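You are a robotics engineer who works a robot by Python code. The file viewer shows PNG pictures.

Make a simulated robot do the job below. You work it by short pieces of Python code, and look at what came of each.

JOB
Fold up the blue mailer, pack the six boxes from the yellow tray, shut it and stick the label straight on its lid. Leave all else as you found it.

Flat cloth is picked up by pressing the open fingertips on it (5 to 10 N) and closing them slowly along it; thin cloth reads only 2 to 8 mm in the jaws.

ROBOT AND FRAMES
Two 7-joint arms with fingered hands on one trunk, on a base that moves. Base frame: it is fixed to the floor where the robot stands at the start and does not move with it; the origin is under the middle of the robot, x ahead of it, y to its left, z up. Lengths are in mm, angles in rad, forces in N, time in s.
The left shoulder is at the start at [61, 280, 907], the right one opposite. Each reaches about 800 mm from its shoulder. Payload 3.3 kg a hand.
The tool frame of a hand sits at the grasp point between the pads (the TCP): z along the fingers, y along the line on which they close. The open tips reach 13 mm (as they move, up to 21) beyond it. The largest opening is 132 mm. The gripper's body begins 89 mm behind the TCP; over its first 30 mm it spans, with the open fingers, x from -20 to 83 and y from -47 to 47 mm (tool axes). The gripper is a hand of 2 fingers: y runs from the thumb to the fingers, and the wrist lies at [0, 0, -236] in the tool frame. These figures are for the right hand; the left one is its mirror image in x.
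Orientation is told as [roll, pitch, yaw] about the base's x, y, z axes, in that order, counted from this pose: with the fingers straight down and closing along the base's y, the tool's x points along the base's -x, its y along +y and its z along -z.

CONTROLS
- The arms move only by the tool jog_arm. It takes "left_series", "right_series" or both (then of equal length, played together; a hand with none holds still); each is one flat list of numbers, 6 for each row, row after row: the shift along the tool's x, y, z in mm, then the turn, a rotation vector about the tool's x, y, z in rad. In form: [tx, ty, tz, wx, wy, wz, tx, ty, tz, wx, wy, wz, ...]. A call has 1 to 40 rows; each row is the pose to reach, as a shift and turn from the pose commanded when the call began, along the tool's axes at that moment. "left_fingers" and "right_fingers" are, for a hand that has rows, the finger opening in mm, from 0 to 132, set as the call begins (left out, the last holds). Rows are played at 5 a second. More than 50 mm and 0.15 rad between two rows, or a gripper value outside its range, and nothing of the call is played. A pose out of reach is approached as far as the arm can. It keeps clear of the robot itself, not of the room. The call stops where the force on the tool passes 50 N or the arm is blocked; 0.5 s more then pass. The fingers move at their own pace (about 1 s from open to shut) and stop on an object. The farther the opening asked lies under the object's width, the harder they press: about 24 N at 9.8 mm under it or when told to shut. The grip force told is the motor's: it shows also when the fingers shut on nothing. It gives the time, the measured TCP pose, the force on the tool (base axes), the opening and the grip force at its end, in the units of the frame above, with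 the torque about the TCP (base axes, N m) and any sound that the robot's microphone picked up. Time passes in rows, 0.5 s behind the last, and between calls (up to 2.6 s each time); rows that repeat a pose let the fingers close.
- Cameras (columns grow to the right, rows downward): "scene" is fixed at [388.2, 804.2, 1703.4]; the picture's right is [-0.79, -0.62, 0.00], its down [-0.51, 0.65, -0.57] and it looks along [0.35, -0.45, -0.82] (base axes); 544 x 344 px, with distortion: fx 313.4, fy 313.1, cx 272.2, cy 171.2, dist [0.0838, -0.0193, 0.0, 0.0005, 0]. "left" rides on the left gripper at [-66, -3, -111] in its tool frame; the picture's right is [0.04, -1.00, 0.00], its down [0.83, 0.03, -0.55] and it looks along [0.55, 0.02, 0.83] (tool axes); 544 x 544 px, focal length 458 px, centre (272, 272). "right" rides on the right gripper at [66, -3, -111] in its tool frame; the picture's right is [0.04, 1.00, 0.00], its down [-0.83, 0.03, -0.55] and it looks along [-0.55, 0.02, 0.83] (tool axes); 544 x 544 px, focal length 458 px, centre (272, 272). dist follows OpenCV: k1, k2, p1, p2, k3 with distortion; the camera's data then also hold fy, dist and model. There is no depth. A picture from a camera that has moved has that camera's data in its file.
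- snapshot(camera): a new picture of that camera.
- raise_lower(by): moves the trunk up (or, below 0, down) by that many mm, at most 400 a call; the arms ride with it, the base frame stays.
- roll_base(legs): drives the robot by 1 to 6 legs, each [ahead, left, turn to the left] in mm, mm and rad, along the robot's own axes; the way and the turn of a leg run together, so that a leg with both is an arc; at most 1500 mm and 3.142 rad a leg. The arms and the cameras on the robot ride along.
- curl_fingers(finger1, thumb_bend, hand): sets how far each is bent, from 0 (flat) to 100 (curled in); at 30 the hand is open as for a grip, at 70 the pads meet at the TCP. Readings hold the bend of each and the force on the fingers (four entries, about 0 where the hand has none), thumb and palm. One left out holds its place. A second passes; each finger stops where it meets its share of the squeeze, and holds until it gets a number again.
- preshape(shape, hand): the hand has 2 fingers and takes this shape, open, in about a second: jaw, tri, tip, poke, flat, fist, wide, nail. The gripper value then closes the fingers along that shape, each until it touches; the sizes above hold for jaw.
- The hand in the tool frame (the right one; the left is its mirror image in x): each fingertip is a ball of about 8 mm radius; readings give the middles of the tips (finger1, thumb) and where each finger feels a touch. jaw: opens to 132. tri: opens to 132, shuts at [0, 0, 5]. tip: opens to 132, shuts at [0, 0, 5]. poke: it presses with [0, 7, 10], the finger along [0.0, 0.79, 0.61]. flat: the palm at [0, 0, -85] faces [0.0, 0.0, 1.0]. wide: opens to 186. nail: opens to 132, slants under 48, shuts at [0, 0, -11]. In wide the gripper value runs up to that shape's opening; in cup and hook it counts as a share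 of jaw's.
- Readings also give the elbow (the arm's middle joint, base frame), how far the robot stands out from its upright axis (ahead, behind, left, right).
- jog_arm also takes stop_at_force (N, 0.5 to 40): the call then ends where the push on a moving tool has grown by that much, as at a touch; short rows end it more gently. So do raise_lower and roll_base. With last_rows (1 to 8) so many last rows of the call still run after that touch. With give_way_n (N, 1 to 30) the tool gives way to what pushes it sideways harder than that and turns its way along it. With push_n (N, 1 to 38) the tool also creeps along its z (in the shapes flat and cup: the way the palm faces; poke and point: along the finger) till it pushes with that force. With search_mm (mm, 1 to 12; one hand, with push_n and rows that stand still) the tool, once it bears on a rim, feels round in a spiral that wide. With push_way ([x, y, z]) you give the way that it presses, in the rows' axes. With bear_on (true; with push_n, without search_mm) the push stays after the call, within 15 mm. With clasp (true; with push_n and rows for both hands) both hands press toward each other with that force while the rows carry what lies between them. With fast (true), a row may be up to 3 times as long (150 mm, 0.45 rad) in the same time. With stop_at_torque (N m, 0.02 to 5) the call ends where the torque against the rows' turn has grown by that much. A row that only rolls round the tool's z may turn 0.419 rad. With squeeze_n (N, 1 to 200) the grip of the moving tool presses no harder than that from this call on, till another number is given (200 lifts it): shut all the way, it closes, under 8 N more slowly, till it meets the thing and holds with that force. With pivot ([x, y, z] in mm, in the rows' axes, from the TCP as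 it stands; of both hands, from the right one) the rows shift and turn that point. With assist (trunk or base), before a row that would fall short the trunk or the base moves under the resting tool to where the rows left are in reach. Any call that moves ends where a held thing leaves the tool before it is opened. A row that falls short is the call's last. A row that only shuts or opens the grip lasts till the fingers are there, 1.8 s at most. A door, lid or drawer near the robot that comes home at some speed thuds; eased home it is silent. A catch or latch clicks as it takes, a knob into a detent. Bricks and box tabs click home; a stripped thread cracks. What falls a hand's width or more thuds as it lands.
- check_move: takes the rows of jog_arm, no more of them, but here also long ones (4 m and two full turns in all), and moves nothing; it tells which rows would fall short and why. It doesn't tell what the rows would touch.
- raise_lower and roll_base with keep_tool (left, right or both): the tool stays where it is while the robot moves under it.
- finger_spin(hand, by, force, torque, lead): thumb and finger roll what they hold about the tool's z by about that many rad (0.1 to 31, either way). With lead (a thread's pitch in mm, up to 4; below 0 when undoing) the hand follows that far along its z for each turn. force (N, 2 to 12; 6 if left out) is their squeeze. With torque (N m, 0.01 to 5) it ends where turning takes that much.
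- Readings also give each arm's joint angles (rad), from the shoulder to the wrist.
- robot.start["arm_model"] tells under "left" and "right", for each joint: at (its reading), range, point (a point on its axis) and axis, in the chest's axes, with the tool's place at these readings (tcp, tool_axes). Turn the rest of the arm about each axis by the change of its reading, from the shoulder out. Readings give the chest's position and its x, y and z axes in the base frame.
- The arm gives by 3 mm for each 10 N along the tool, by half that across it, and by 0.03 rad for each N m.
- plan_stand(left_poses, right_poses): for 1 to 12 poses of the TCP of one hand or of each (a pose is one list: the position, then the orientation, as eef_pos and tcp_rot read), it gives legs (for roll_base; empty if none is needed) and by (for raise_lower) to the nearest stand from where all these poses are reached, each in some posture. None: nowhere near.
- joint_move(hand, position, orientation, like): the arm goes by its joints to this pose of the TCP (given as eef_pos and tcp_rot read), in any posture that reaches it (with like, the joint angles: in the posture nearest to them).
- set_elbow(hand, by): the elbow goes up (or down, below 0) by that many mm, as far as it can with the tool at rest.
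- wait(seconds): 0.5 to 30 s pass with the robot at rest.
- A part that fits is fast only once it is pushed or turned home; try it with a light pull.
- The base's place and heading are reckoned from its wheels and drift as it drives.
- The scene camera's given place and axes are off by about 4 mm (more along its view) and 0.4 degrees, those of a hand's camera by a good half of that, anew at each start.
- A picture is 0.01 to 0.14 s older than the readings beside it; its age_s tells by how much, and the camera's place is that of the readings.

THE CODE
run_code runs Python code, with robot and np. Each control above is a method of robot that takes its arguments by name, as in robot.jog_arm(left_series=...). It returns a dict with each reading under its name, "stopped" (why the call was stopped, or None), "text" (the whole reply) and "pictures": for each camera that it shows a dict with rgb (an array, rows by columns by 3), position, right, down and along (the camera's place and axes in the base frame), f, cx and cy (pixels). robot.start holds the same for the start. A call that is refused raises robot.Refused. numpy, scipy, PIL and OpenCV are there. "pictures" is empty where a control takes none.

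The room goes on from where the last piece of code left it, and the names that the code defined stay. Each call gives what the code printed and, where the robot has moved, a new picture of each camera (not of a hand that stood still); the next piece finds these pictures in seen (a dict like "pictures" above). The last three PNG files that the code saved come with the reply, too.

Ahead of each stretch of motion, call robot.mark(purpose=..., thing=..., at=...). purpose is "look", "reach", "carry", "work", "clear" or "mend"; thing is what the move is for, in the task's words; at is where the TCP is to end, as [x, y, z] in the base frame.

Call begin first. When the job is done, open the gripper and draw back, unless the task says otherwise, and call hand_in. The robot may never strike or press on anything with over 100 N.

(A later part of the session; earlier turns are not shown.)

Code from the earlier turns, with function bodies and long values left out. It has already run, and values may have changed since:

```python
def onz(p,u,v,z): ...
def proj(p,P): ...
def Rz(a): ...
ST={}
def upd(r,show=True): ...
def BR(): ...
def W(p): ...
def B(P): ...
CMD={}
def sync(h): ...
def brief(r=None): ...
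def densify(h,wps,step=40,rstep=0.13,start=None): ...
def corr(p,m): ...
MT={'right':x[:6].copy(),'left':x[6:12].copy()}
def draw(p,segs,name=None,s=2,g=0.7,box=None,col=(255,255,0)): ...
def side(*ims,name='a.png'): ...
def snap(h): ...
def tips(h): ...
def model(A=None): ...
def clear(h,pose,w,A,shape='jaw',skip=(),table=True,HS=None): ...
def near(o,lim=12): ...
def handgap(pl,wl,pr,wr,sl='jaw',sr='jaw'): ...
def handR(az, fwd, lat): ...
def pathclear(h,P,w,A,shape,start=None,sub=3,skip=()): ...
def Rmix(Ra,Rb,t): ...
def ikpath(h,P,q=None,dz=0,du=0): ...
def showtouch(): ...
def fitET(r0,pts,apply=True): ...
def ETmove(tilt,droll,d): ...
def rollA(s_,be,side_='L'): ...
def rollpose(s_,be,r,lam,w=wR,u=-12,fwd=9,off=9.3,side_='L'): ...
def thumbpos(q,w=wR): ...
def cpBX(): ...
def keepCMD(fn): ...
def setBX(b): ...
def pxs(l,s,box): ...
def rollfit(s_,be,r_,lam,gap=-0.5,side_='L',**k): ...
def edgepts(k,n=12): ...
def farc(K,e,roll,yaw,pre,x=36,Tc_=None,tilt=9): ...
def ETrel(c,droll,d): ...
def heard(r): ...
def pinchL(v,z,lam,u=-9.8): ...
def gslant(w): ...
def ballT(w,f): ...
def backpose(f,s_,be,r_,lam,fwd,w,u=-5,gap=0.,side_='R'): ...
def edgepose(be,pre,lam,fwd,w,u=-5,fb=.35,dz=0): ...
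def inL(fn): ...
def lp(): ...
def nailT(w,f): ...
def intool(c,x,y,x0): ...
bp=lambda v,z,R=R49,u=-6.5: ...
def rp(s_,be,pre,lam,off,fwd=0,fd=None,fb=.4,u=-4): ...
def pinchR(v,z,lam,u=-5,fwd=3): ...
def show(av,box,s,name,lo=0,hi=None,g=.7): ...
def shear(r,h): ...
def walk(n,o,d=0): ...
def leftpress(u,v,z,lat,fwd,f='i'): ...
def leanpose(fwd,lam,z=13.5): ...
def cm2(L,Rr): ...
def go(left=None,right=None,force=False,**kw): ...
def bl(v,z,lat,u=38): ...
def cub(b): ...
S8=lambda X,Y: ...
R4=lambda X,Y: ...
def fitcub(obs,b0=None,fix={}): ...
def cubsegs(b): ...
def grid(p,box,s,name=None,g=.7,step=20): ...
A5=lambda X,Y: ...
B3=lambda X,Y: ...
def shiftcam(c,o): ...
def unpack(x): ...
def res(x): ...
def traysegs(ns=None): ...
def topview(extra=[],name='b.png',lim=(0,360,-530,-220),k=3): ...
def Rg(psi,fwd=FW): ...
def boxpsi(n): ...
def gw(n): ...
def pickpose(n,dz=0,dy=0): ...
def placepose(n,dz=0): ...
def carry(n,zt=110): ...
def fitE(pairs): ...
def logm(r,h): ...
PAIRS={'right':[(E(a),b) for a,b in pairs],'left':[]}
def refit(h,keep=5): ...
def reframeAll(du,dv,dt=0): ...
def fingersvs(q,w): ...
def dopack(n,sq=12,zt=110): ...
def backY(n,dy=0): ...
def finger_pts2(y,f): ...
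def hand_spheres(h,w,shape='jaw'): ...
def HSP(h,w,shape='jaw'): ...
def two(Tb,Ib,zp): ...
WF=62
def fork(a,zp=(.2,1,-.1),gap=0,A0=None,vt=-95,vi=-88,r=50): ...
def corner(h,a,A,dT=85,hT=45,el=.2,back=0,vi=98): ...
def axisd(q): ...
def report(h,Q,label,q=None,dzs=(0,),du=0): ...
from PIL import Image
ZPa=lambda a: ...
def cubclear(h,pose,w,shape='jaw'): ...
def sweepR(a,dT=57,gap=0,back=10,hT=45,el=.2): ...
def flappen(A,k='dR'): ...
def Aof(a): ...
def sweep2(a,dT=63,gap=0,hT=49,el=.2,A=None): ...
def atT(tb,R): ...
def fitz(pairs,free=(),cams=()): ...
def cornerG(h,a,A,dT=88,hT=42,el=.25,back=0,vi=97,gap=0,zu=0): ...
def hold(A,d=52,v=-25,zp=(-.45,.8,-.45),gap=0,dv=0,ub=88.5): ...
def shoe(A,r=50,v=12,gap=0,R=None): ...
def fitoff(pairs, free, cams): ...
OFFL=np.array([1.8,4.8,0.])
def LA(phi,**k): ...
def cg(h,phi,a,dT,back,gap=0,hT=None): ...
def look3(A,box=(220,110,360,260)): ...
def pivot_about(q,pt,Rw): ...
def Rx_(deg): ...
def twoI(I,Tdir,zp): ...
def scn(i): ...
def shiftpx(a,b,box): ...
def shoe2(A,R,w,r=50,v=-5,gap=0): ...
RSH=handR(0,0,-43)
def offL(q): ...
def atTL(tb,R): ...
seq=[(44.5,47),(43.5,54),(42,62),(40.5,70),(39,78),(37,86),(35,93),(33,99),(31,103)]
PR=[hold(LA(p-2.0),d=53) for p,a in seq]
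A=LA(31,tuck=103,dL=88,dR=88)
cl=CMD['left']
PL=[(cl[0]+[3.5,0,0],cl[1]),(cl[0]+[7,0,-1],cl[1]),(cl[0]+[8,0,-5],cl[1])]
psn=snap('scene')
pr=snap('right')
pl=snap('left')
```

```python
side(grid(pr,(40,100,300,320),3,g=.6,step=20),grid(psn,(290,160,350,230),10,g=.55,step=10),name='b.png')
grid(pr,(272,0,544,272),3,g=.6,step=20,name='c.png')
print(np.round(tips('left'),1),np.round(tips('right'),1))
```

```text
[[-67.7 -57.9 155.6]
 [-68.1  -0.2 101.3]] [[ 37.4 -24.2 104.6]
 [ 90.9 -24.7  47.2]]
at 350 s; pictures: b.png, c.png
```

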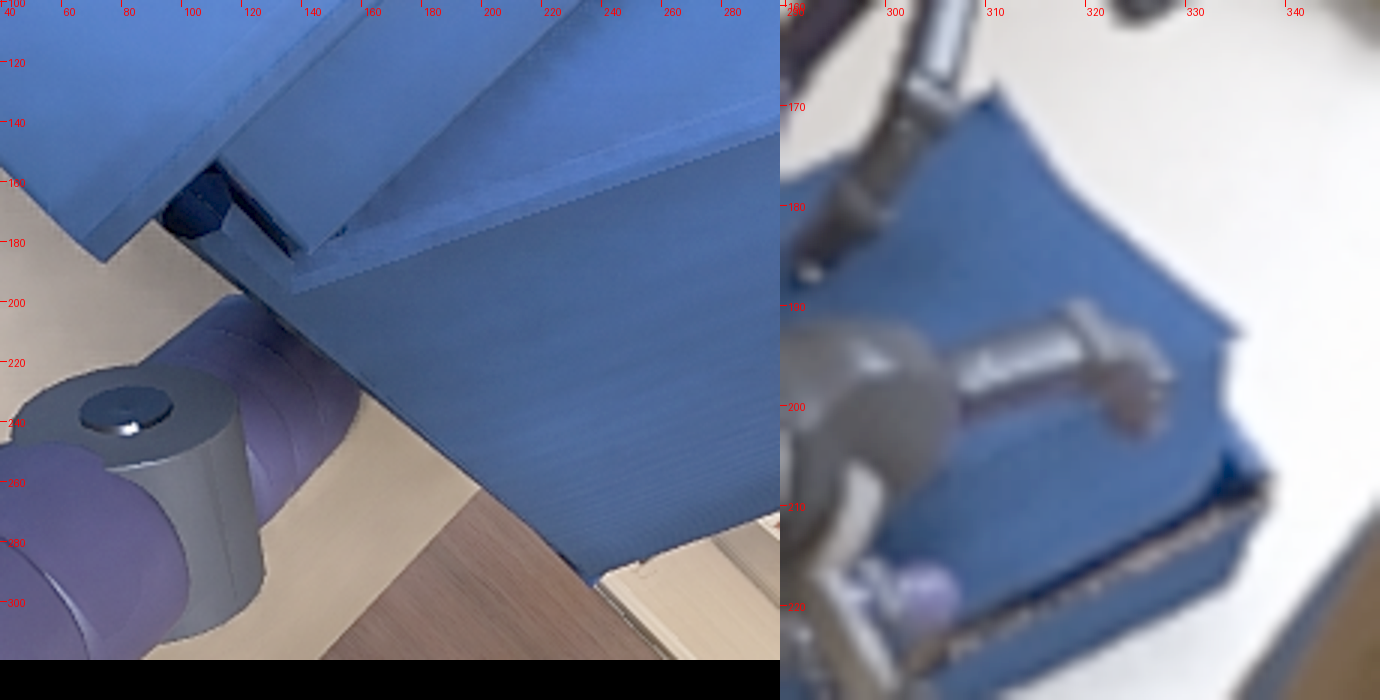

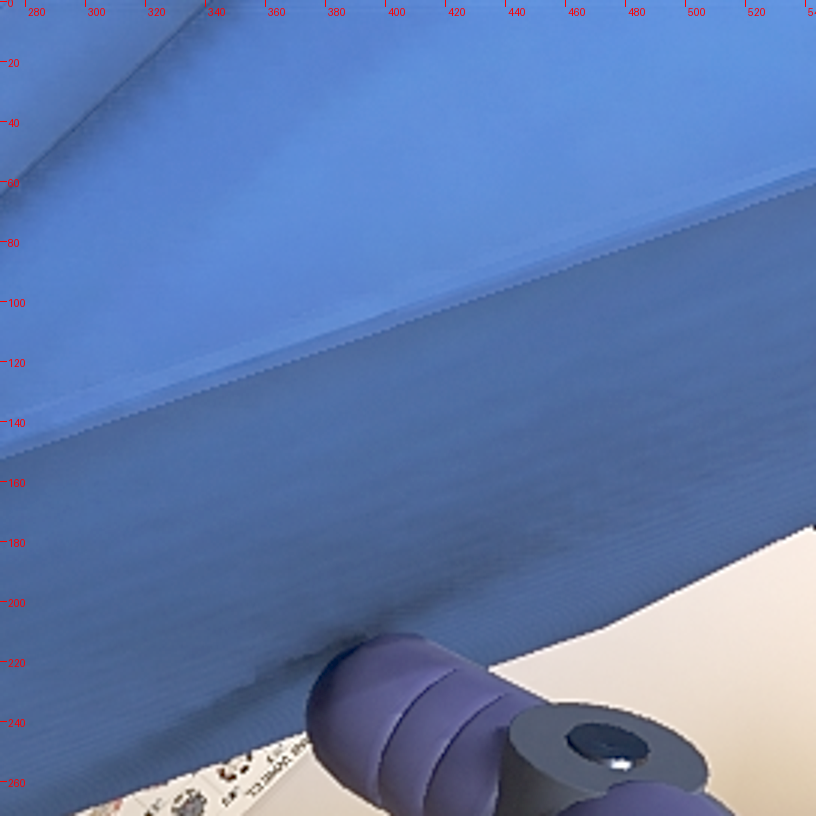

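```python
reframeAll(4,0,0)
cl=CMD['left']; tb0=cl[0]+cl[1]@ballT(WF,'t')-OFFL; print(np.round(tb0,1))
TB=[tb0+[-.5,0,-4],tb0+[-1.5,0,-8.5],tb0+[-3,0,-13],tb0+[-10,0,-11],tb0+[-17,0,-2],tb0+[-16,0,14],[-78,-5,126],[-64,-5,124],[-56,-5,114]]
PL=[atTL(t,RSH) for t in TB]
ph=[24,22,19.5,17,14,10.5,7,4,3]
PR=[hold(LA(p),d=54,ub=u) for p,u in zip(ph,[85,85,85,86,87.5,89,90,90,90])]
for q,p in zip(PL,ph): print(np.round(q[0]+q[1]@ballT(WF,'t')-OFFL),near(clear('left',(q[0]-OFFL,q[1]),WF,LA(p+3,tuck=100,dL=88,dR=88)),12))
print(np.round(CMD['right'][0]),np.round(PR[0][0]))
robot.mark(purpose='work',thing='lid of the blue mailer',at=W(PR[-1][0]).tolist())
r=go(left=PL,right=PR)
A=LA(7,tuck=93,dL=88,dR=88)
psn=snap('scene'); pr=snap('right'); pl=snap('left'); look3(A)
```

```text
[-71.4  -5.  100.2]
[-72.  -5.  96.] {'tuck': (-6.8, 'ttip'), 'lid': (4.0, 'tprox')}
[-73.  -5.  92.] {'tuck': (-6.3, 'ttip'), 'lid': (2.7, 'tprox')}
[-74.  -5.  87.] {'tuck': (-5.1, 'ttip'), 'lid': (1.6, 'tprox'), 'F': (7.5, 'ttip')}
[-81.  -5.  89.] {'tuck': (2.9, 'ttip'), 'lid': (6.4, 'tprox'), 'F': (8.3, 'ttip')}
[-88.  -5.  98.] {'tuck': (11.3, 'ttip')}
[-87.  -5. 114.] {'lid': (11.3, 'ttip'), 'tuck': (11.3, 'ttip')}
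[-78.  -5. 126.] {}
[-64.  -5. 124.] {}
[-56.  -5. 114.] {}
[ 60. -29.  80.] [ 60. -29.  77.]
left  p [-54.5  -26.64 145.6 ] z [-0.0, -0.69, -0.73] y [0.0, -0.73, 0.69] F [-0.17  0.14 -0.2 ] w 61.9 g 0.0 ff [0.0, 0.0, 0.1, 0.0, 0.0, 0.0]
      q [1.43, 0.58, -1.72, 2.24, -0.72, -0.06, 1.27] tips [[-0.2, 39.2, 4.8], [-0.3, -40.0, 4.9]] jaw [51.0, 51.0]
right p [ 57.07 -27.36  68.9 ] z [-0.33, 0.79, -0.52] y [-0.84, -0.0, 0.54] F [-0.11 -1.92  5.4 ] w 63.3 g 0.2 ff [5.7, 0.1, 0.0, 0.0, 0.0, 0.0]
      q [1.09, 0.59, -1.65, 1.6, -0.5, 0.33, -0.11] tips [[-0.3, 39.4, 6.3], [0.0, -40.1, 5.1]] jaw [50.0, 51.0]
t 352.5 stopped None ['right_touch: [[5.1, 41.0, 15.7], -]', "left joints allow a turn about the tool's z of: [4.363, -1.745]", "right joints allow a turn about the tool's z of: [3.491, -3.316]"]
at 352 s; pictures: scene, right, left, a.png
```

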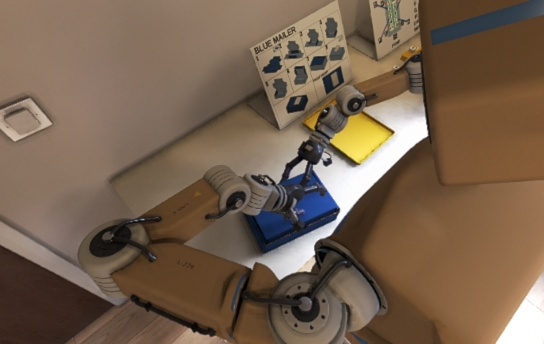

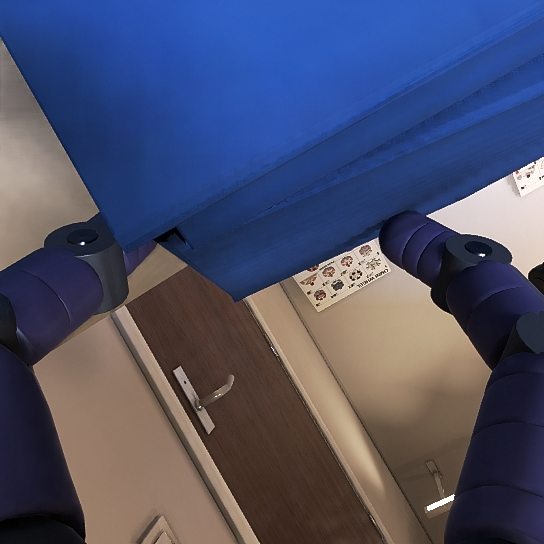

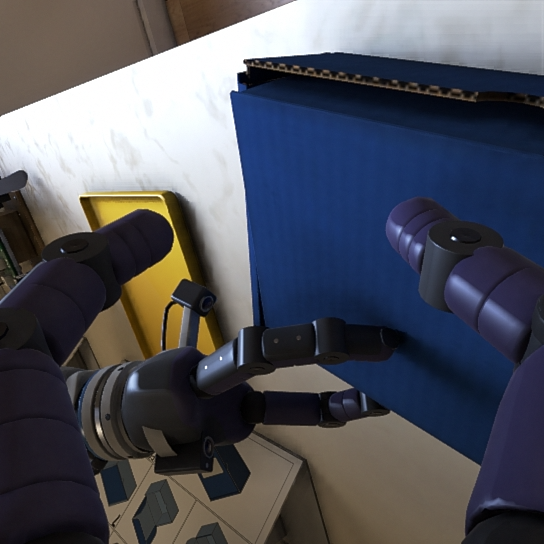

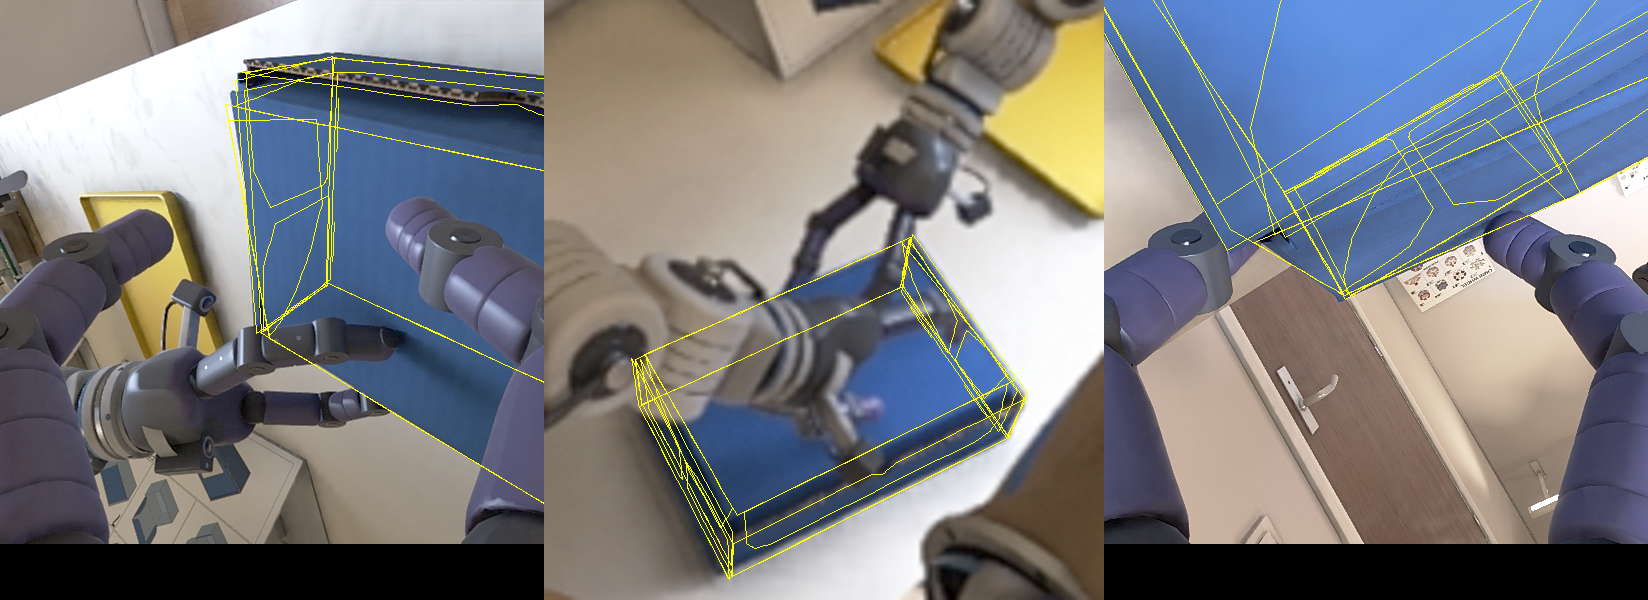

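```python
RP=handR(0,0,-33)
PL=[atTL([-56.5,-3,104],Rmix(RSH,RP,.6)),atTL([-57,-2,96],RP)]+[atTL([-57.5,-2,z],RP) for z in (91,87,83,79,75,71)]
robot.mark(purpose='work',thing='press the lid of the blue mailer home',at=W(PL[-3][0]).tolist())
r=go(left=PL,stop_at_force=10)
print(heard(r),np.round(tips('left'),1))
A=LA(0,tuck=90,dL=90,dR=90)
psn=snap('scene'); pr=snap('right'); pl=snap('left'); look3(A)
```

```text
left  p [-58.33 -28.84 104.4 ] z [-0.0, -0.54, -0.84] y [0.0, -0.84, 0.54] F [ 0.6  -0.83  4.8 ] w 61.9 g 0.0 ff [0.0, 0.0, 0.0, 0.0, 4.5, 0.1]
      q [1.46, 0.4, -1.79, 2.19, -0.83, -0.18, 1.4] tips [[-0.2, 39.2, 4.8], [-0.8, -38.7, 4.1]] jaw [51.0, 50.0]
right p [ 58.2  -26.95  66.4 ] z [-0.33, 0.79, -0.52] y [-0.85, 0.0, 0.53] F [ 0.4  -0.15  0.4 ] w 61.6 g 0.0 ff [0.0, 0.0, 0.0, 0.1, 0.0, 0.0]
      q [1.09, 0.59, -1.65, 1.61, -0.5, 0.31, -0.11] tips [[-0.3, 38.4, 4.6], [0.0, -40.1, 5.1]] jaw [52.0, 51.0]
t 355.3 stopped stopped in row 8 (left hand): the force on the tool changed by as much as was asked; the commanded pose now lies on the row's line, as far along as the tool got ['left_touch: [-, [4.9, -43.0, 12.7]]', "left joints allow a turn about the tool's z of: [4.363, -1.571]", "stopped in row 8 (left hand): the force on the tool changed by as much as was asked; the commanded pose now lies on the row's line, as far along as the tool got"]
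[] [[-58.5 -64.4 121.6]
 [-59.2   1.5  80. ]]
at 355 s; pictures: scene, left, a.png
```

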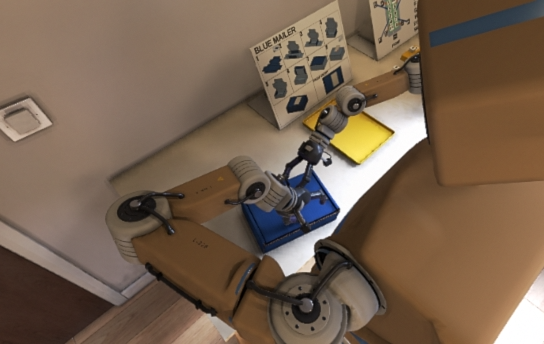

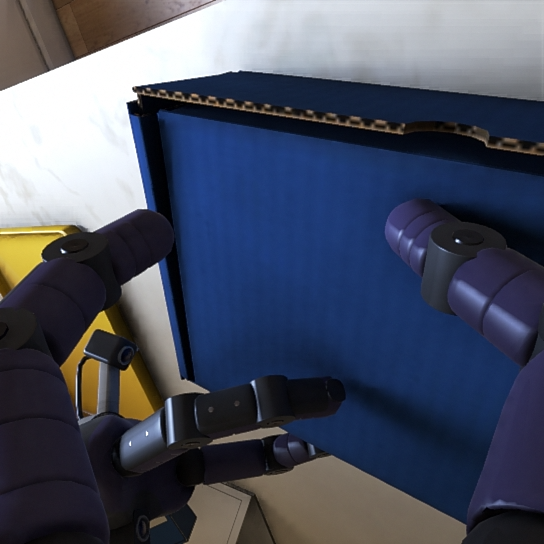

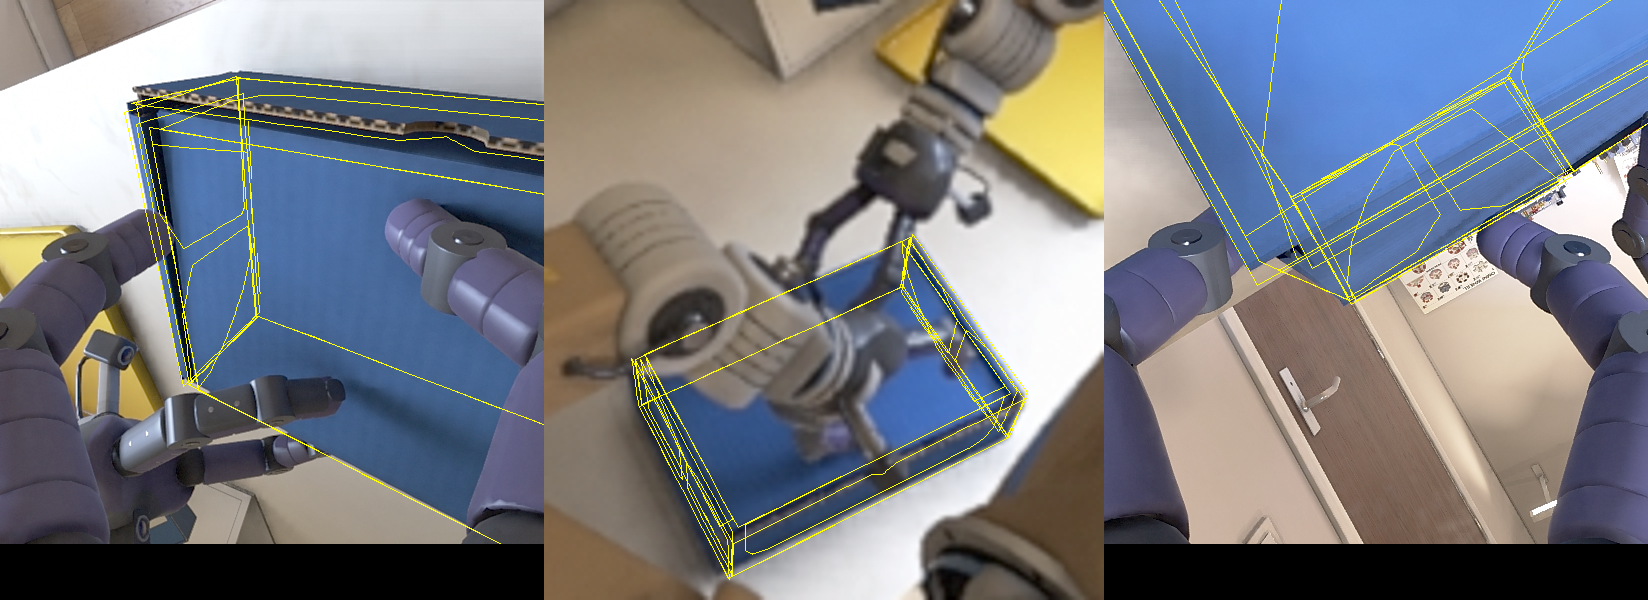

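```python
sp=robot.start['pictures']
print(sp.keys(), robot.start['robot x, y, heading'])
Image.fromarray(sp['scene']['rgb']).resize((1632,1032),Image.LANCZOS).save('a.png')
Image.fromarray(np.hstack([sp['left']['rgb'],sp['right']['rgb']])).resize((1632,816),Image.LANCZOS).save('b.png')
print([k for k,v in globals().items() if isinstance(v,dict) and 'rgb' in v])
```

```text
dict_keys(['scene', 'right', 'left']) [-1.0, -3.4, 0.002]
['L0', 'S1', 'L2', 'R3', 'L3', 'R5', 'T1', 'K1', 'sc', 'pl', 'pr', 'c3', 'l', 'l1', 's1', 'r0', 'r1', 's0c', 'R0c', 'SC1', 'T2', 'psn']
at 355 s; pictures: a.png, b.png
```

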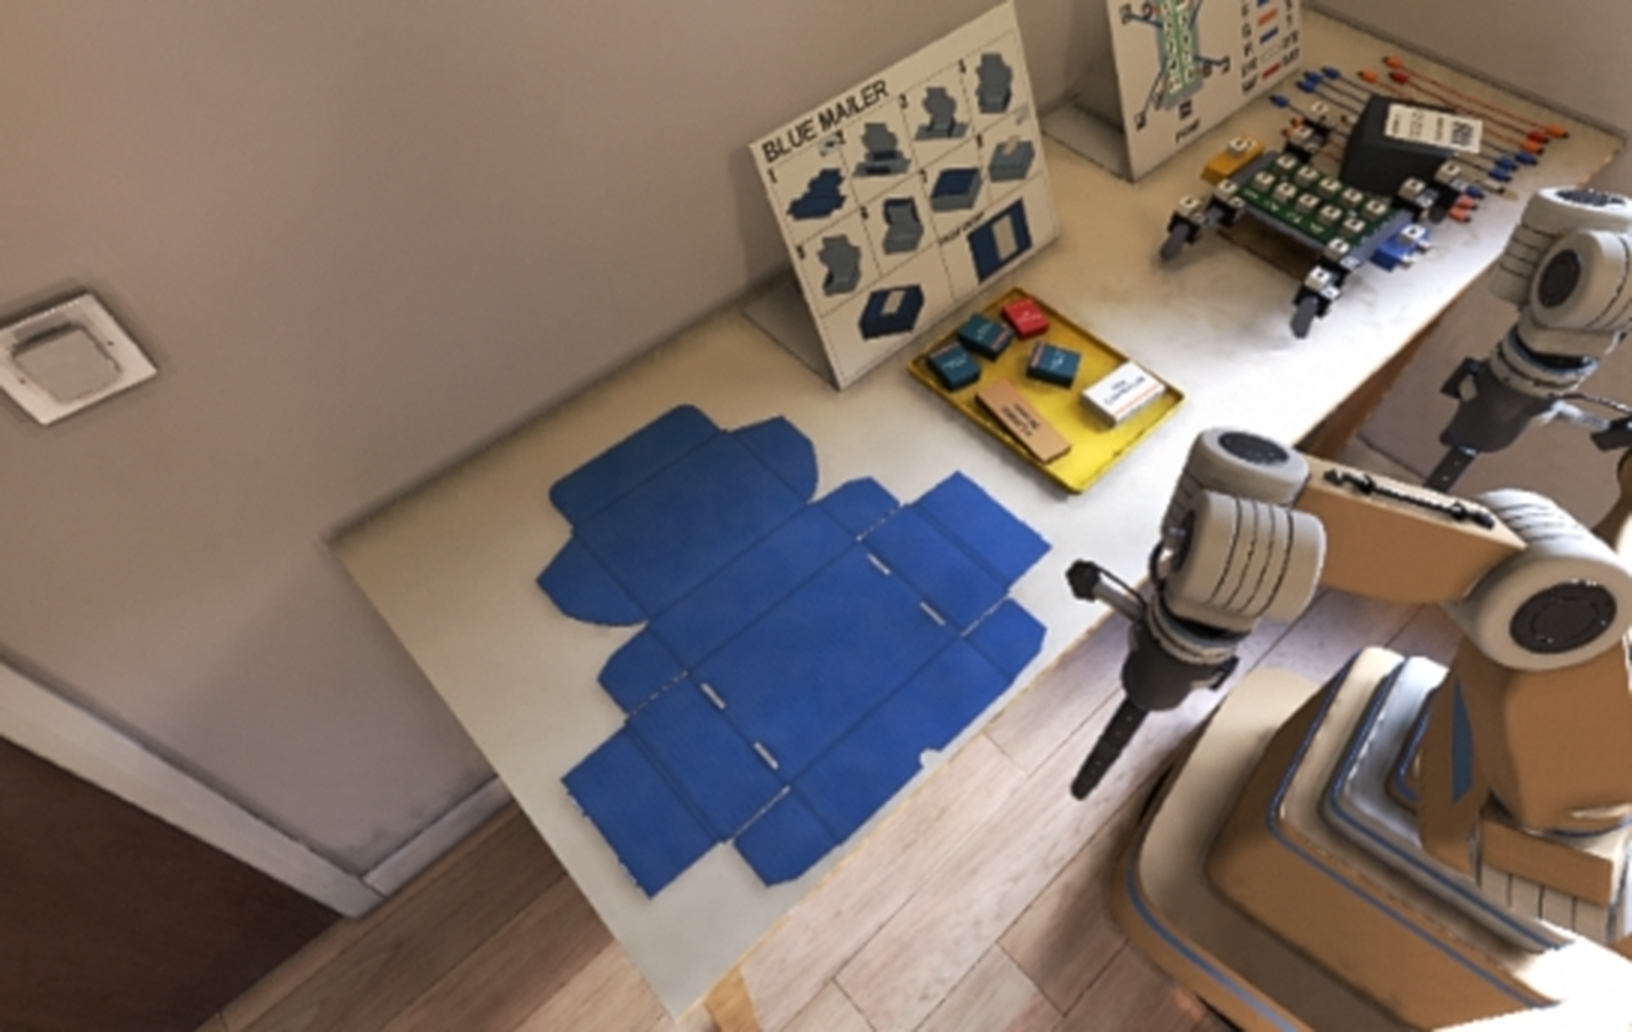

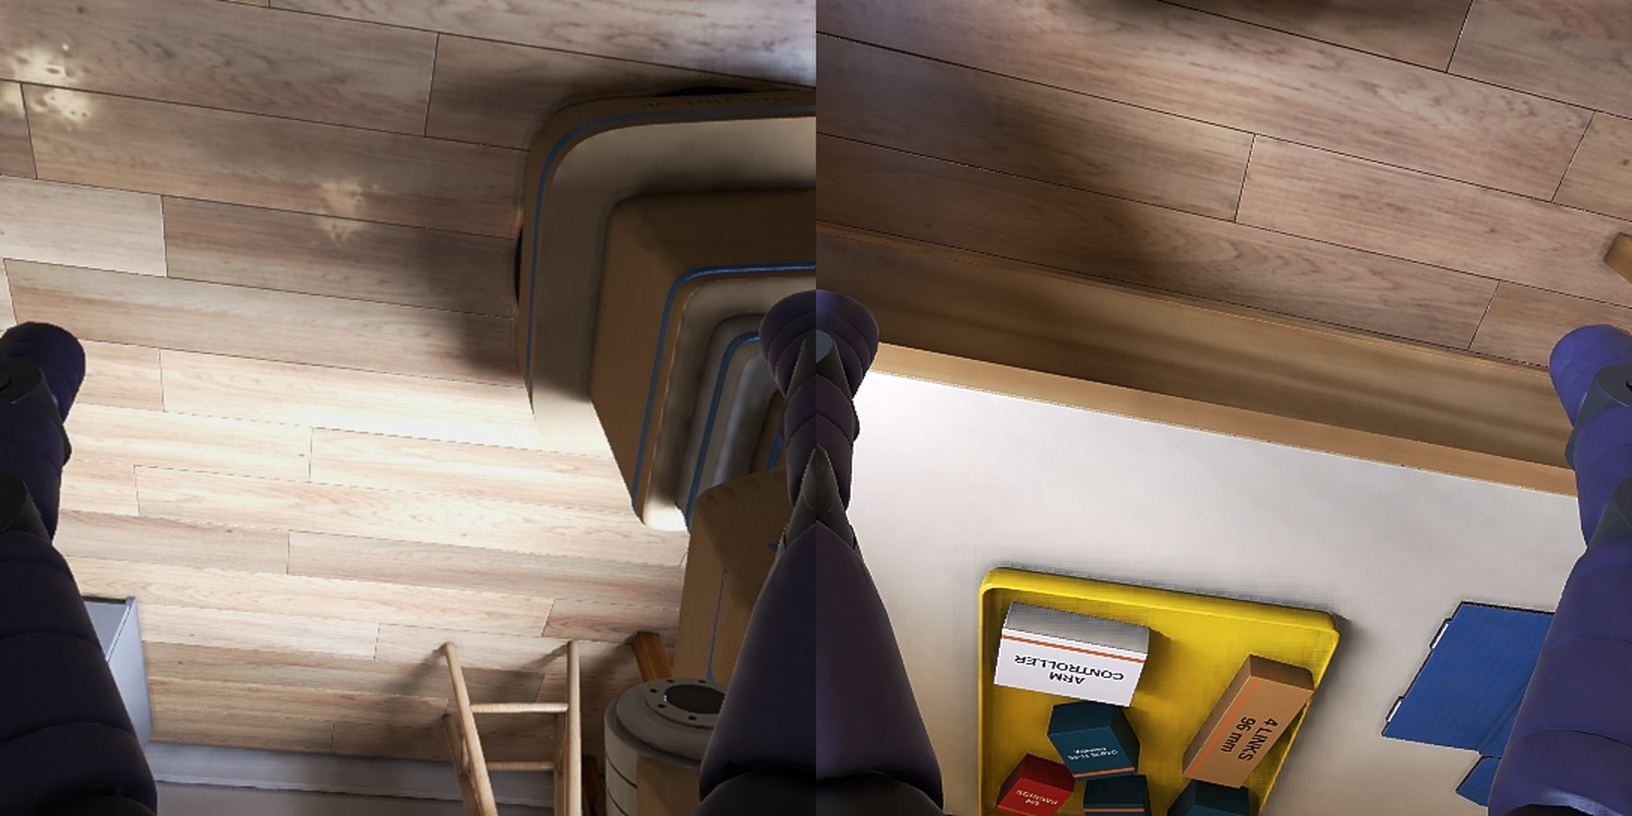

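```python
sc0=corr(sp['scene'],MT['scene'])
grid(sc0,(420,10,544,100),12,g=.7,step=10,name='a.png')
ims=[Image.fromarray(globals()[k]['rgb']).resize((400,400)) for k in ['L0','L2','R3','L3','R5','T1','K1','c3','T2','l','l1','r0']]
o=Image.new('RGB',(1600,1200))
for i,im in enumerate(ims): o.paste(im,((i%4)*400,(i//4)*400))
o.save('b.png')
```

```text
at 355 s; pictures: a.png, b.png
```

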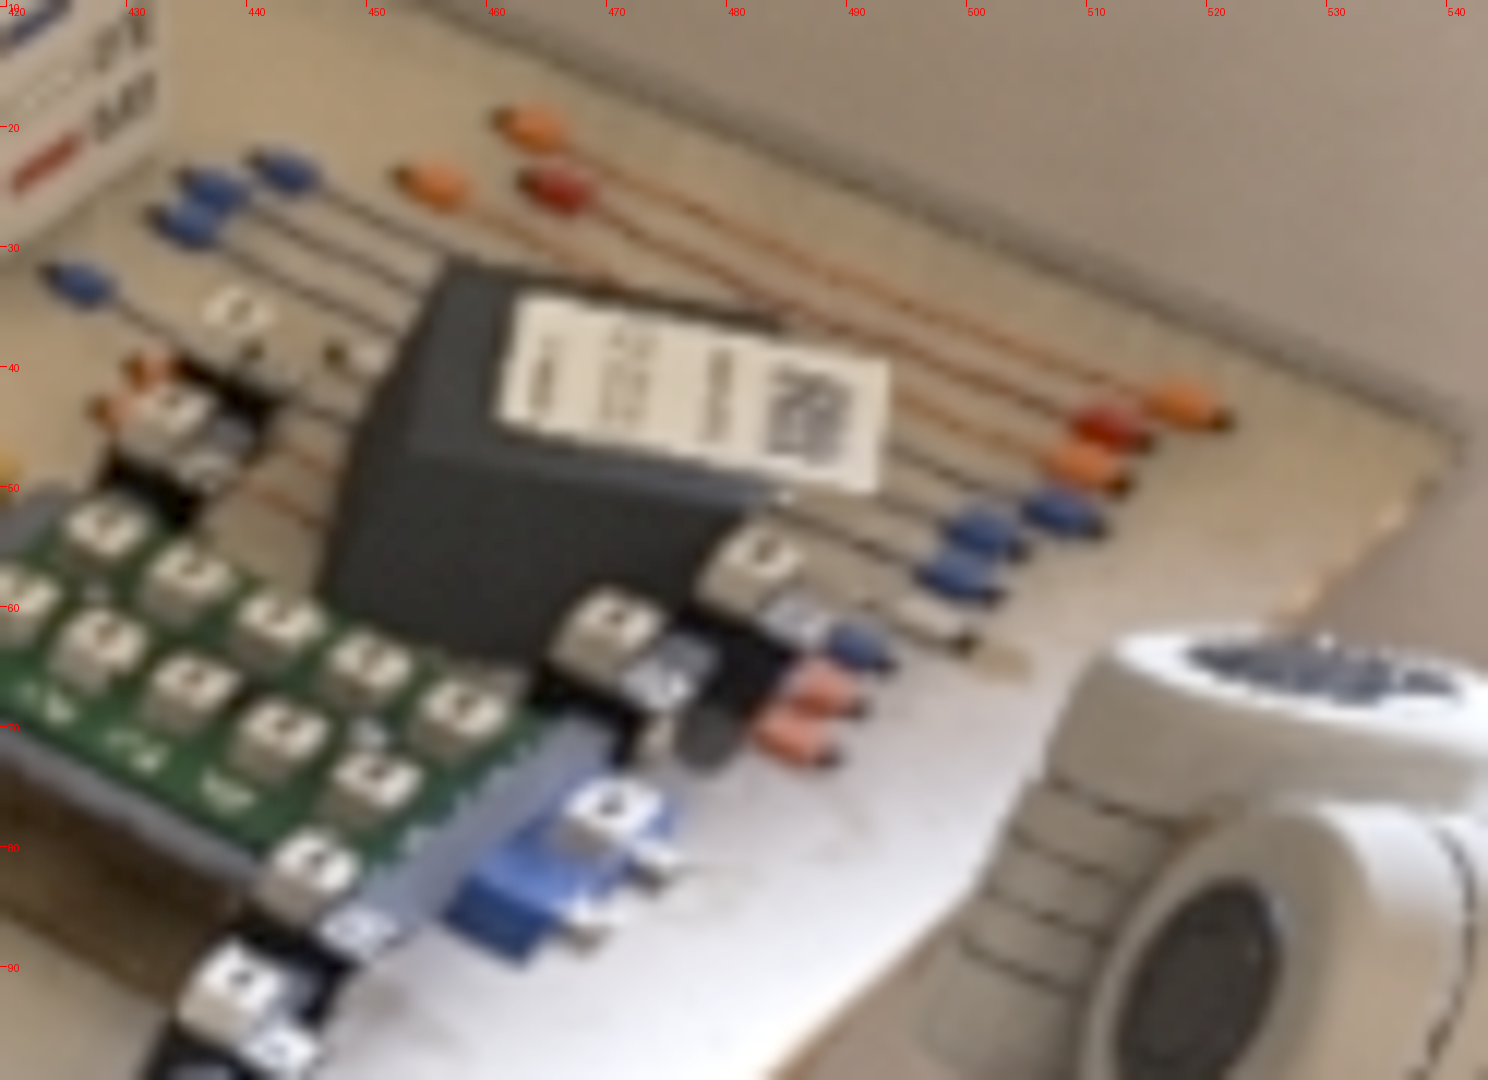

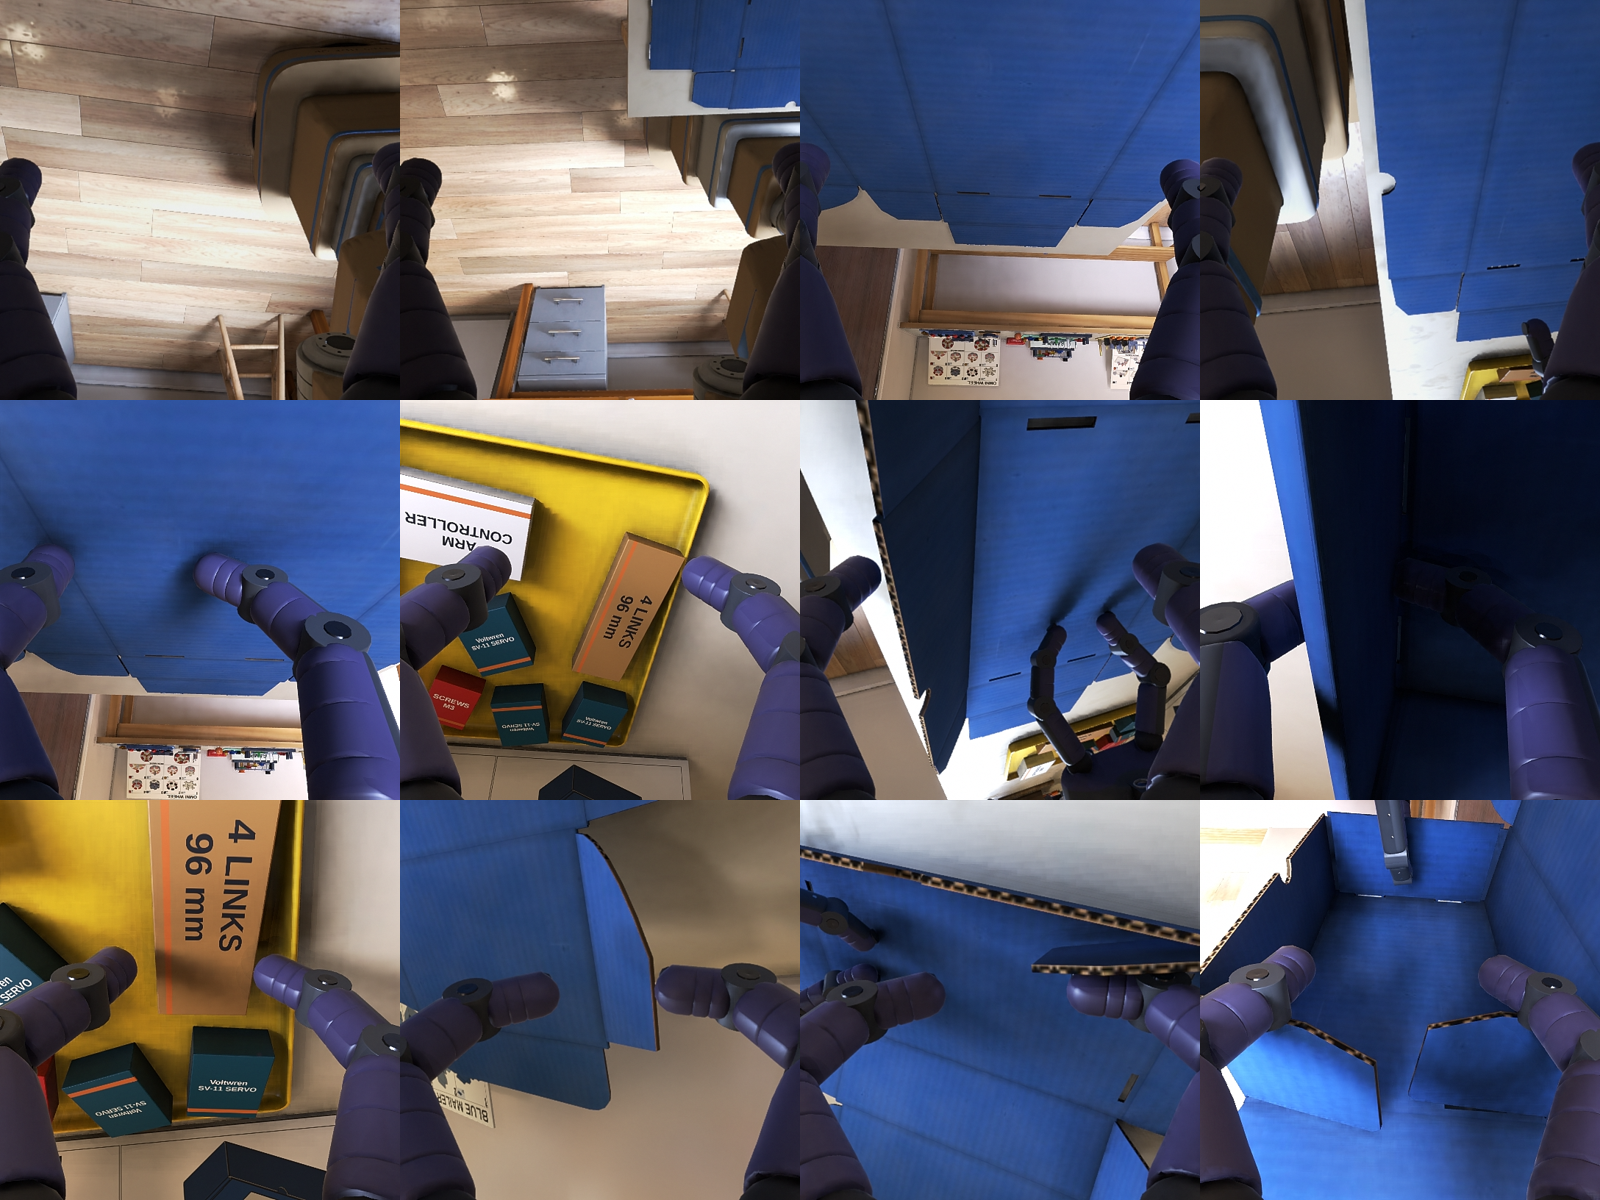

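```python
from scipy.optimize import minimize_scalar
b=onz(sc0,446,61.5,821.7); print('bottom corner',np.round(b))
s=minimize_scalar(lambda z: np.linalg.norm(proj(sc0,[b[0],b[1],z])[0]-[453,47]),bounds=(830,1000),method='bounded'); print(s.x,s.fun)
for z in (s.x-10,s.x,s.x+10):
    L=np.array([onz(sc0,*p,z) for p in((462.3,33.8),(460.6,45.0),(492.5,50.5),(493.5,40))]); Pn=np.array([onz(sc0,*p,z) for p in((456.3,30.5),(453,47),(484,51.5),(485,36.5))])
    print(round(z),np.round(L[:,:2]).tolist(),np.round(np.linalg.norm(np.roll(L,-1,0)-L,axis=1)),'printer',np.round(Pn[:,:2]).tolist(),np.round(np.linalg.norm(np.roll(Pn,-1,0)-Pn,axis=1)))
    d=L[0]+L[1]-L[2]-L[3]; print('  axis deg',np.degrees(np.arctan2(d[1],d[0])))
for nm,p,z in(('table corner',(542,47),821.7),('edge',(500,83),821.7),('edge2',(440,138),821.7),('quad foot',(434,112),821.7),('quad socket',(482,55),900),('quad socket2',(439,91),900),('blue',(470,77),860),('card2',(377,60),821.7)): print(nm,np.round(onz(sc0,*p,z)))
print(ST['robot x, y, heading'],{k:ST[k] for k in ST if 'stand' in k or 'chest' in k or 'elbow' in k})
```

```text
bottom corner [ 518. -584.  822.]
887.9095671685106 0.9997393058495884
878 [[527.0, -714.0], [504.0, -633.0], [390.0, -669.0], [410.0, -742.0]] [ 84. 119.  76. 121.] printer [[556.0, -723.0], [524.0, -602.0], [415.0, -643.0], [446.0, -748.0]] [125. 116. 109. 113.]
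  axis deg 15.477782239611495
888 [[526.0, -695.0], [503.0, -615.0], [391.0, -651.0], [410.0, -723.0]] [ 83. 118.  75. 119.] printer [[554.0, -705.0], [522.0, -585.0], [415.0, -625.0], [445.0, -729.0]] [124. 115. 108. 112.]
  axis deg 15.477782239611546
898 [[524.0, -677.0], [502.0, -598.0], [391.0, -633.0], [410.0, -705.0]] [ 82. 116.  74. 118.] printer [[552.0, -686.0], [521.0, -568.0], [414.0, -608.0], [445.0, -710.0]] [122. 114. 106. 111.]
  axis deg 15.477782239611479
table corner [ 234. -911.  822.]
edge [ 300. -574.  822.]
edge2 [ 372. -157.  822.]
quad foot [ 439. -268.  822.]
quad socket [ 413. -578.  900.]
quad socket2 [ 463. -284.  900.]
blue [ 404. -484.  860.]
card2 [ 756. -422.  822.]
[323.6, 447.3, -0.17] {'left_elbow': [684.2, 756.9, 1223.2], 'right_elbow': [500.1, -7.4, 1135.2], 'stands out': [419.0, 308.0, 429.0, 484.0], 'chest position': [331.9, 444.2, 1259.1], 'chest axes': [[0.9852, -0.1708, -0.0154], [0.1708, 0.9853, 0.0004], [0.0151, -0.003, 0.9999]]}
at 355 s; pictures: none, as the robot has not moved
```

```python
def RFp(p,base=None):
    x,y,h=base or ST['robot x, y, heading']; return B(np.array([x,y,0])+Rz(h)@np.array(p,float))
def RFR(R,base=None):
    h=(base or ST['robot x, y, heading'])[2]; return BR().T@Rz(h)@R
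def toRF(pw,base=None):
    x,y,h=base or ST['robot x, y, heading']; return Rz(-h)@(np.array(pw,float)-[x,y,0])
print('label front mid',np.round(toRF([400,-687,888])),'card',np.round(toRF(onz(sc0,279.5,129,821.7))),np.round(toRF(onz(sc0,352,80,821.7))),'box',np.round(toRF(W([0,0,0]))))
print('tray',[np.round(toRF(onz(sc0,*p,845))).tolist() for p in((303,123),(339,96),(395,132),(359,163))])
print('tcp now',np.round(toRF(ST['left_eef_pos'])),np.round(toRF(ST['right_eef_pos'])))
A=LA(0,tuck=90,dL=90,dR=90)
cl,cr=CMD['left'],CMD['right']
LP=(RFp([440,240,985]),RFR(handR(0,32,0)))
RPk=(RFp([400,-400,1010]),RFR(Rg(.3,4)))
QLp=[(cl[0]+[0,0,12],cl[1]),(cl[0]+[5,12,36],cl[1]),LP]
QRp=[(cr[0]+[8,-4,10],cr[1]),(cr[0]+[22,-36,42],cr[1]),(cr[0]+[45,-140,95],Rmix(cr[1],RPk[1],.35)),RPk]
PL=densify('left',QLp,step=42,rstep=.14); PR=densify('right',QRp,step=42,rstep=.14)
print(len(PL),len(PR),ikpath('left',PL)[:2],ikpath('right',PR)[:2],pathclear('left',[(q[0]-OFFL,q[1]) for q in PL[1:]],WF,A,'jaw',start=(PL[0][0]-OFFL,PL[0][1])),pathclear('right',PR,WF,A,'jaw'))
n=max(len(PL),len(PR)); print(min(handgap(PL[min(i,len(PL)-1)],WF,PR[min(i,len(PR)-1)],WF) for i in range(n)))
print(np.round(LP[0]),np.round(RPk[0]))
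```

```text
label front mid [  267. -1105.   888.] card [ 569. -196.  822.] [ 563. -604.  822.] box [291.  25. 822.]
tray [[518.0, -265.0, 845.0], [523.0, -469.0, 845.0], [266.0, -473.0, 845.0], [265.0, -273.0, 845.0]]
tcp now [228.  12. 926.] [341. -16. 888.]
10 13 (0.22, 0.0) (0.08, 0.0) (16.0, ('lid', 'ttip', 0)) (5.2, ('lid', 'ftip', 0))
(76.0, 'ftip', 'fprox')
[ 88. 246. 163.] [ 214. -383.  188.]
at 355 s; pictures: none, as the robot has not moved
```

```python
robot.mark(purpose='clear',thing='shut blue mailer',at=W(RPk[0]).tolist())
r=go(left=PL,right=PR)
psn=snap('scene'); pr=snap('right'); pl=snap('left')
side(draw(psn,[],s=7,box=(230,150,360,265),g=.6),draw(psn,model(A),s=7,box=(230,150,360,265),g=.6))
```

```text
left  p [ 89.4  246.62 161.6 ] z [0.51, 0.12, -0.85] y [0.25, -0.97, 0.01] F [ 0.03 -0.31 -0.2 ] w 62.0 g 0.0 ff [0.0, 0.0, 0.0, 0.1, 0.0, 0.0]
      q [1.82, 0.66, -1.92, 2.19, -1.24, -0.52, 1.49] tips [[-0.2, 39.2, 4.8], [-0.8, -38.7, 4.1]] jaw [51.0, 51.0]
right p [ 217.55 -378.09  191.3 ] z [0.06, 0.03, -1.0] y [-0.53, 0.85, -0.0] F [-0.63 -0.07 -0.1 ] w 61.9 g 0.0 ff [0.1, 0.1, 0.0, 0.0, 0.0, 0.0]
      q [2.09, 0.92, -2.1, 1.75, -1.34, 0.24, 0.48] tips [[0.5, 39.3, 5.2], [0.0, -40.1, 5.1]] jaw [51.0, 51.0]
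t 358.5 stopped None ["left joints allow a turn about the tool's z of: [4.538, -1.571]", "right joints allow a turn about the tool's z of: [2.443, -3.491]"]
at 358 s; pictures: scene, right, left, a.png
```

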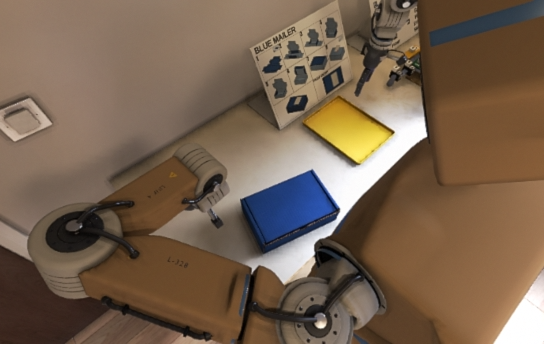

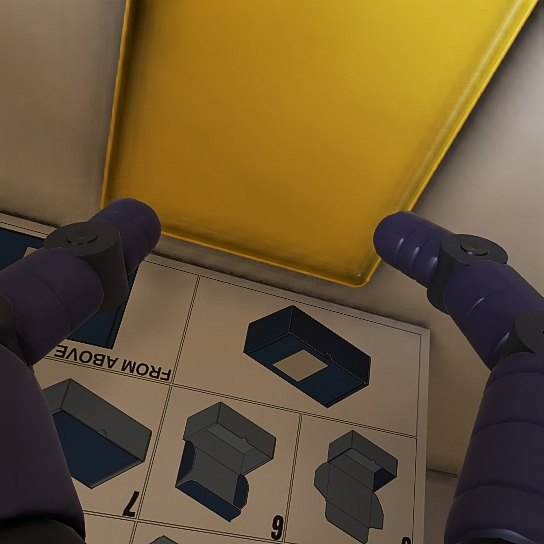

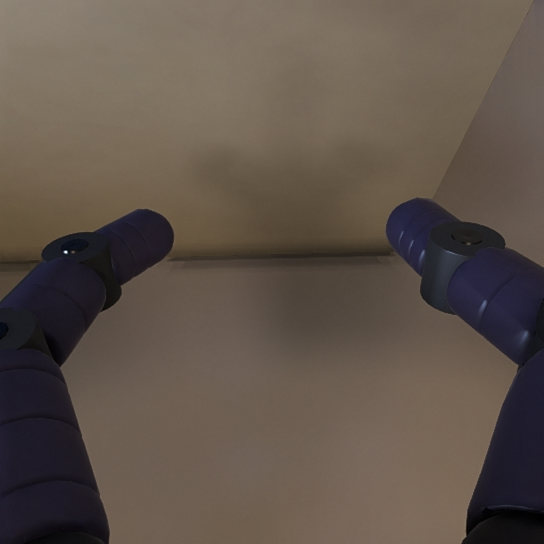

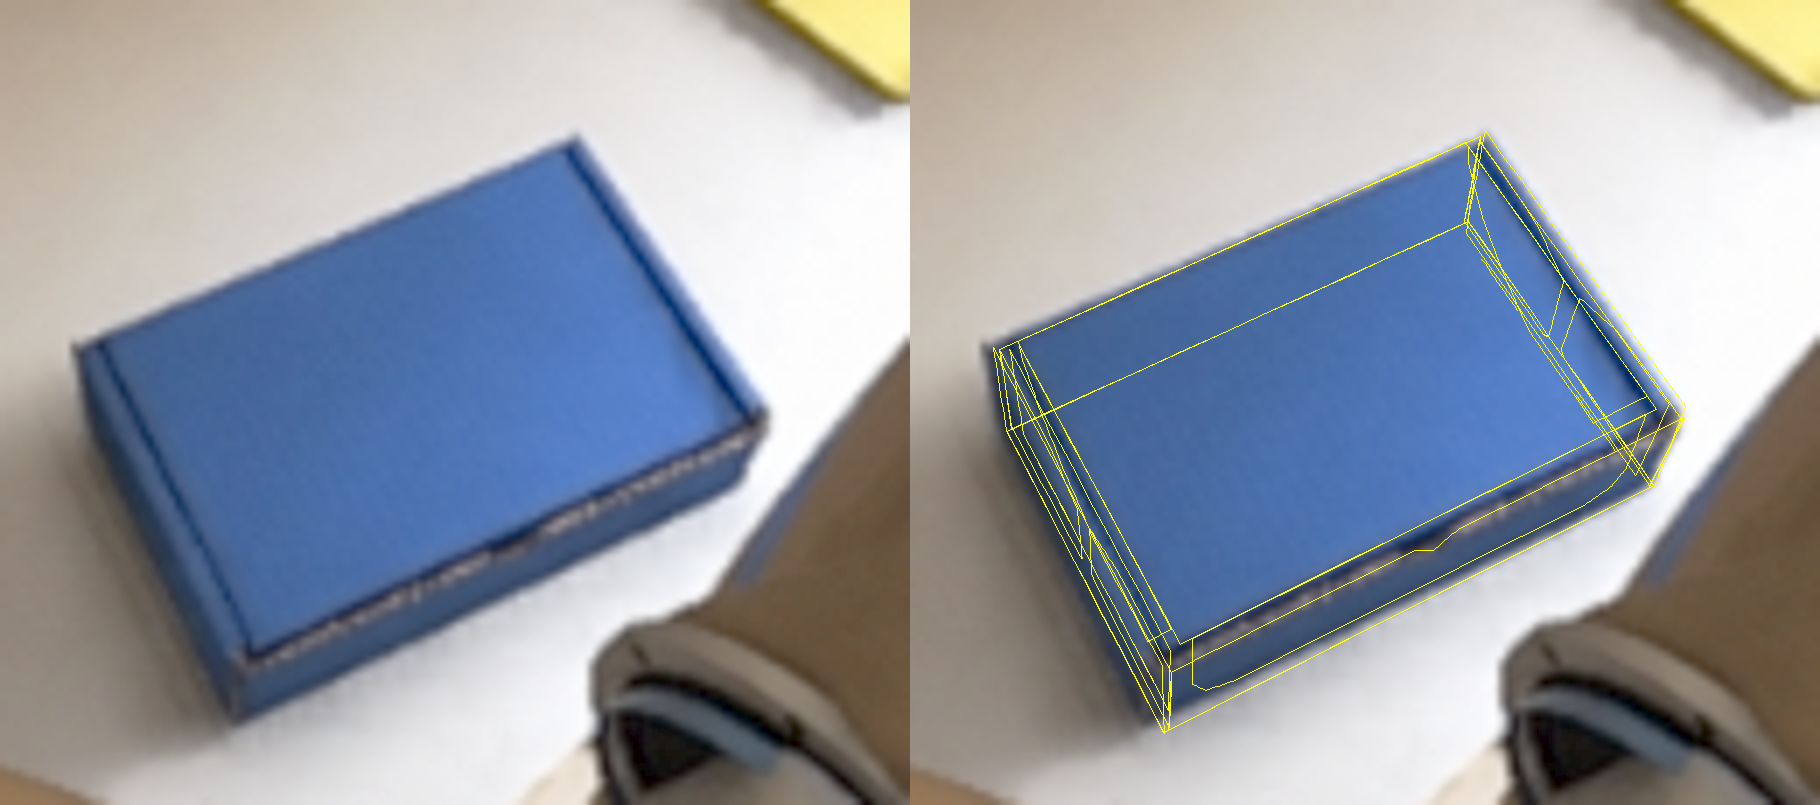

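```python
SHUT=psn; CARD1=pr; BASE0=list(ST['robot x, y, heading'])
tgt=np.array(ST['right_eef_pos'])+Rz(BASE0[2])@[-150,-680,0]
robot.mark(purpose='reach',thing='label',at=tgt.tolist())
r=robot.roll_base(legs=[[-150,-680,0]]); upd(r,False); sync('left'); sync('right'); PAIRS['left']=[]; PAIRS['right']=[]
brief(r); print(ST['robot x, y, heading'])
psn=snap('scene'); pr=snap('right'); pl=snap('left')
```

```text
left  p [ 120.23 -429.26  160.7 ] z [0.51, 0.13, -0.85] y [0.26, -0.97, 0.01] F [-0.34 -0.93 -0.6 ] w 62.0 g 0.0 ff [0.0, 0.1, 0.0, 0.1, 0.0, 0.0]
      q [1.82, 0.66, -1.92, 2.19, -1.24, -0.52, 1.49] tips [[-0.2, 39.2, 4.8], [-0.8, -38.7, 4.1]] jaw [51.0, 51.0]
right p [  253.29 -1054.13   190.5 ] z [0.06, 0.03, -1.0] y [-0.54, 0.84, -0.01] F [ 0.13 -0.05 -1.  ] w 61.9 g 0.1 ff [0.0, 0.1, 0.0, 0.0, 0.1, 0.1]
      q [2.09, 0.92, -2.1, 1.75, -1.34, 0.24, 0.48] tips [[0.5, 39.3, 5.2], [0.0, -40.1, 5.1]] jaw [51.0, 51.0]
t 362.9 stopped None []
[76.7, -186.6, -0.167]
at 363 s; pictures: scene, right, left
```

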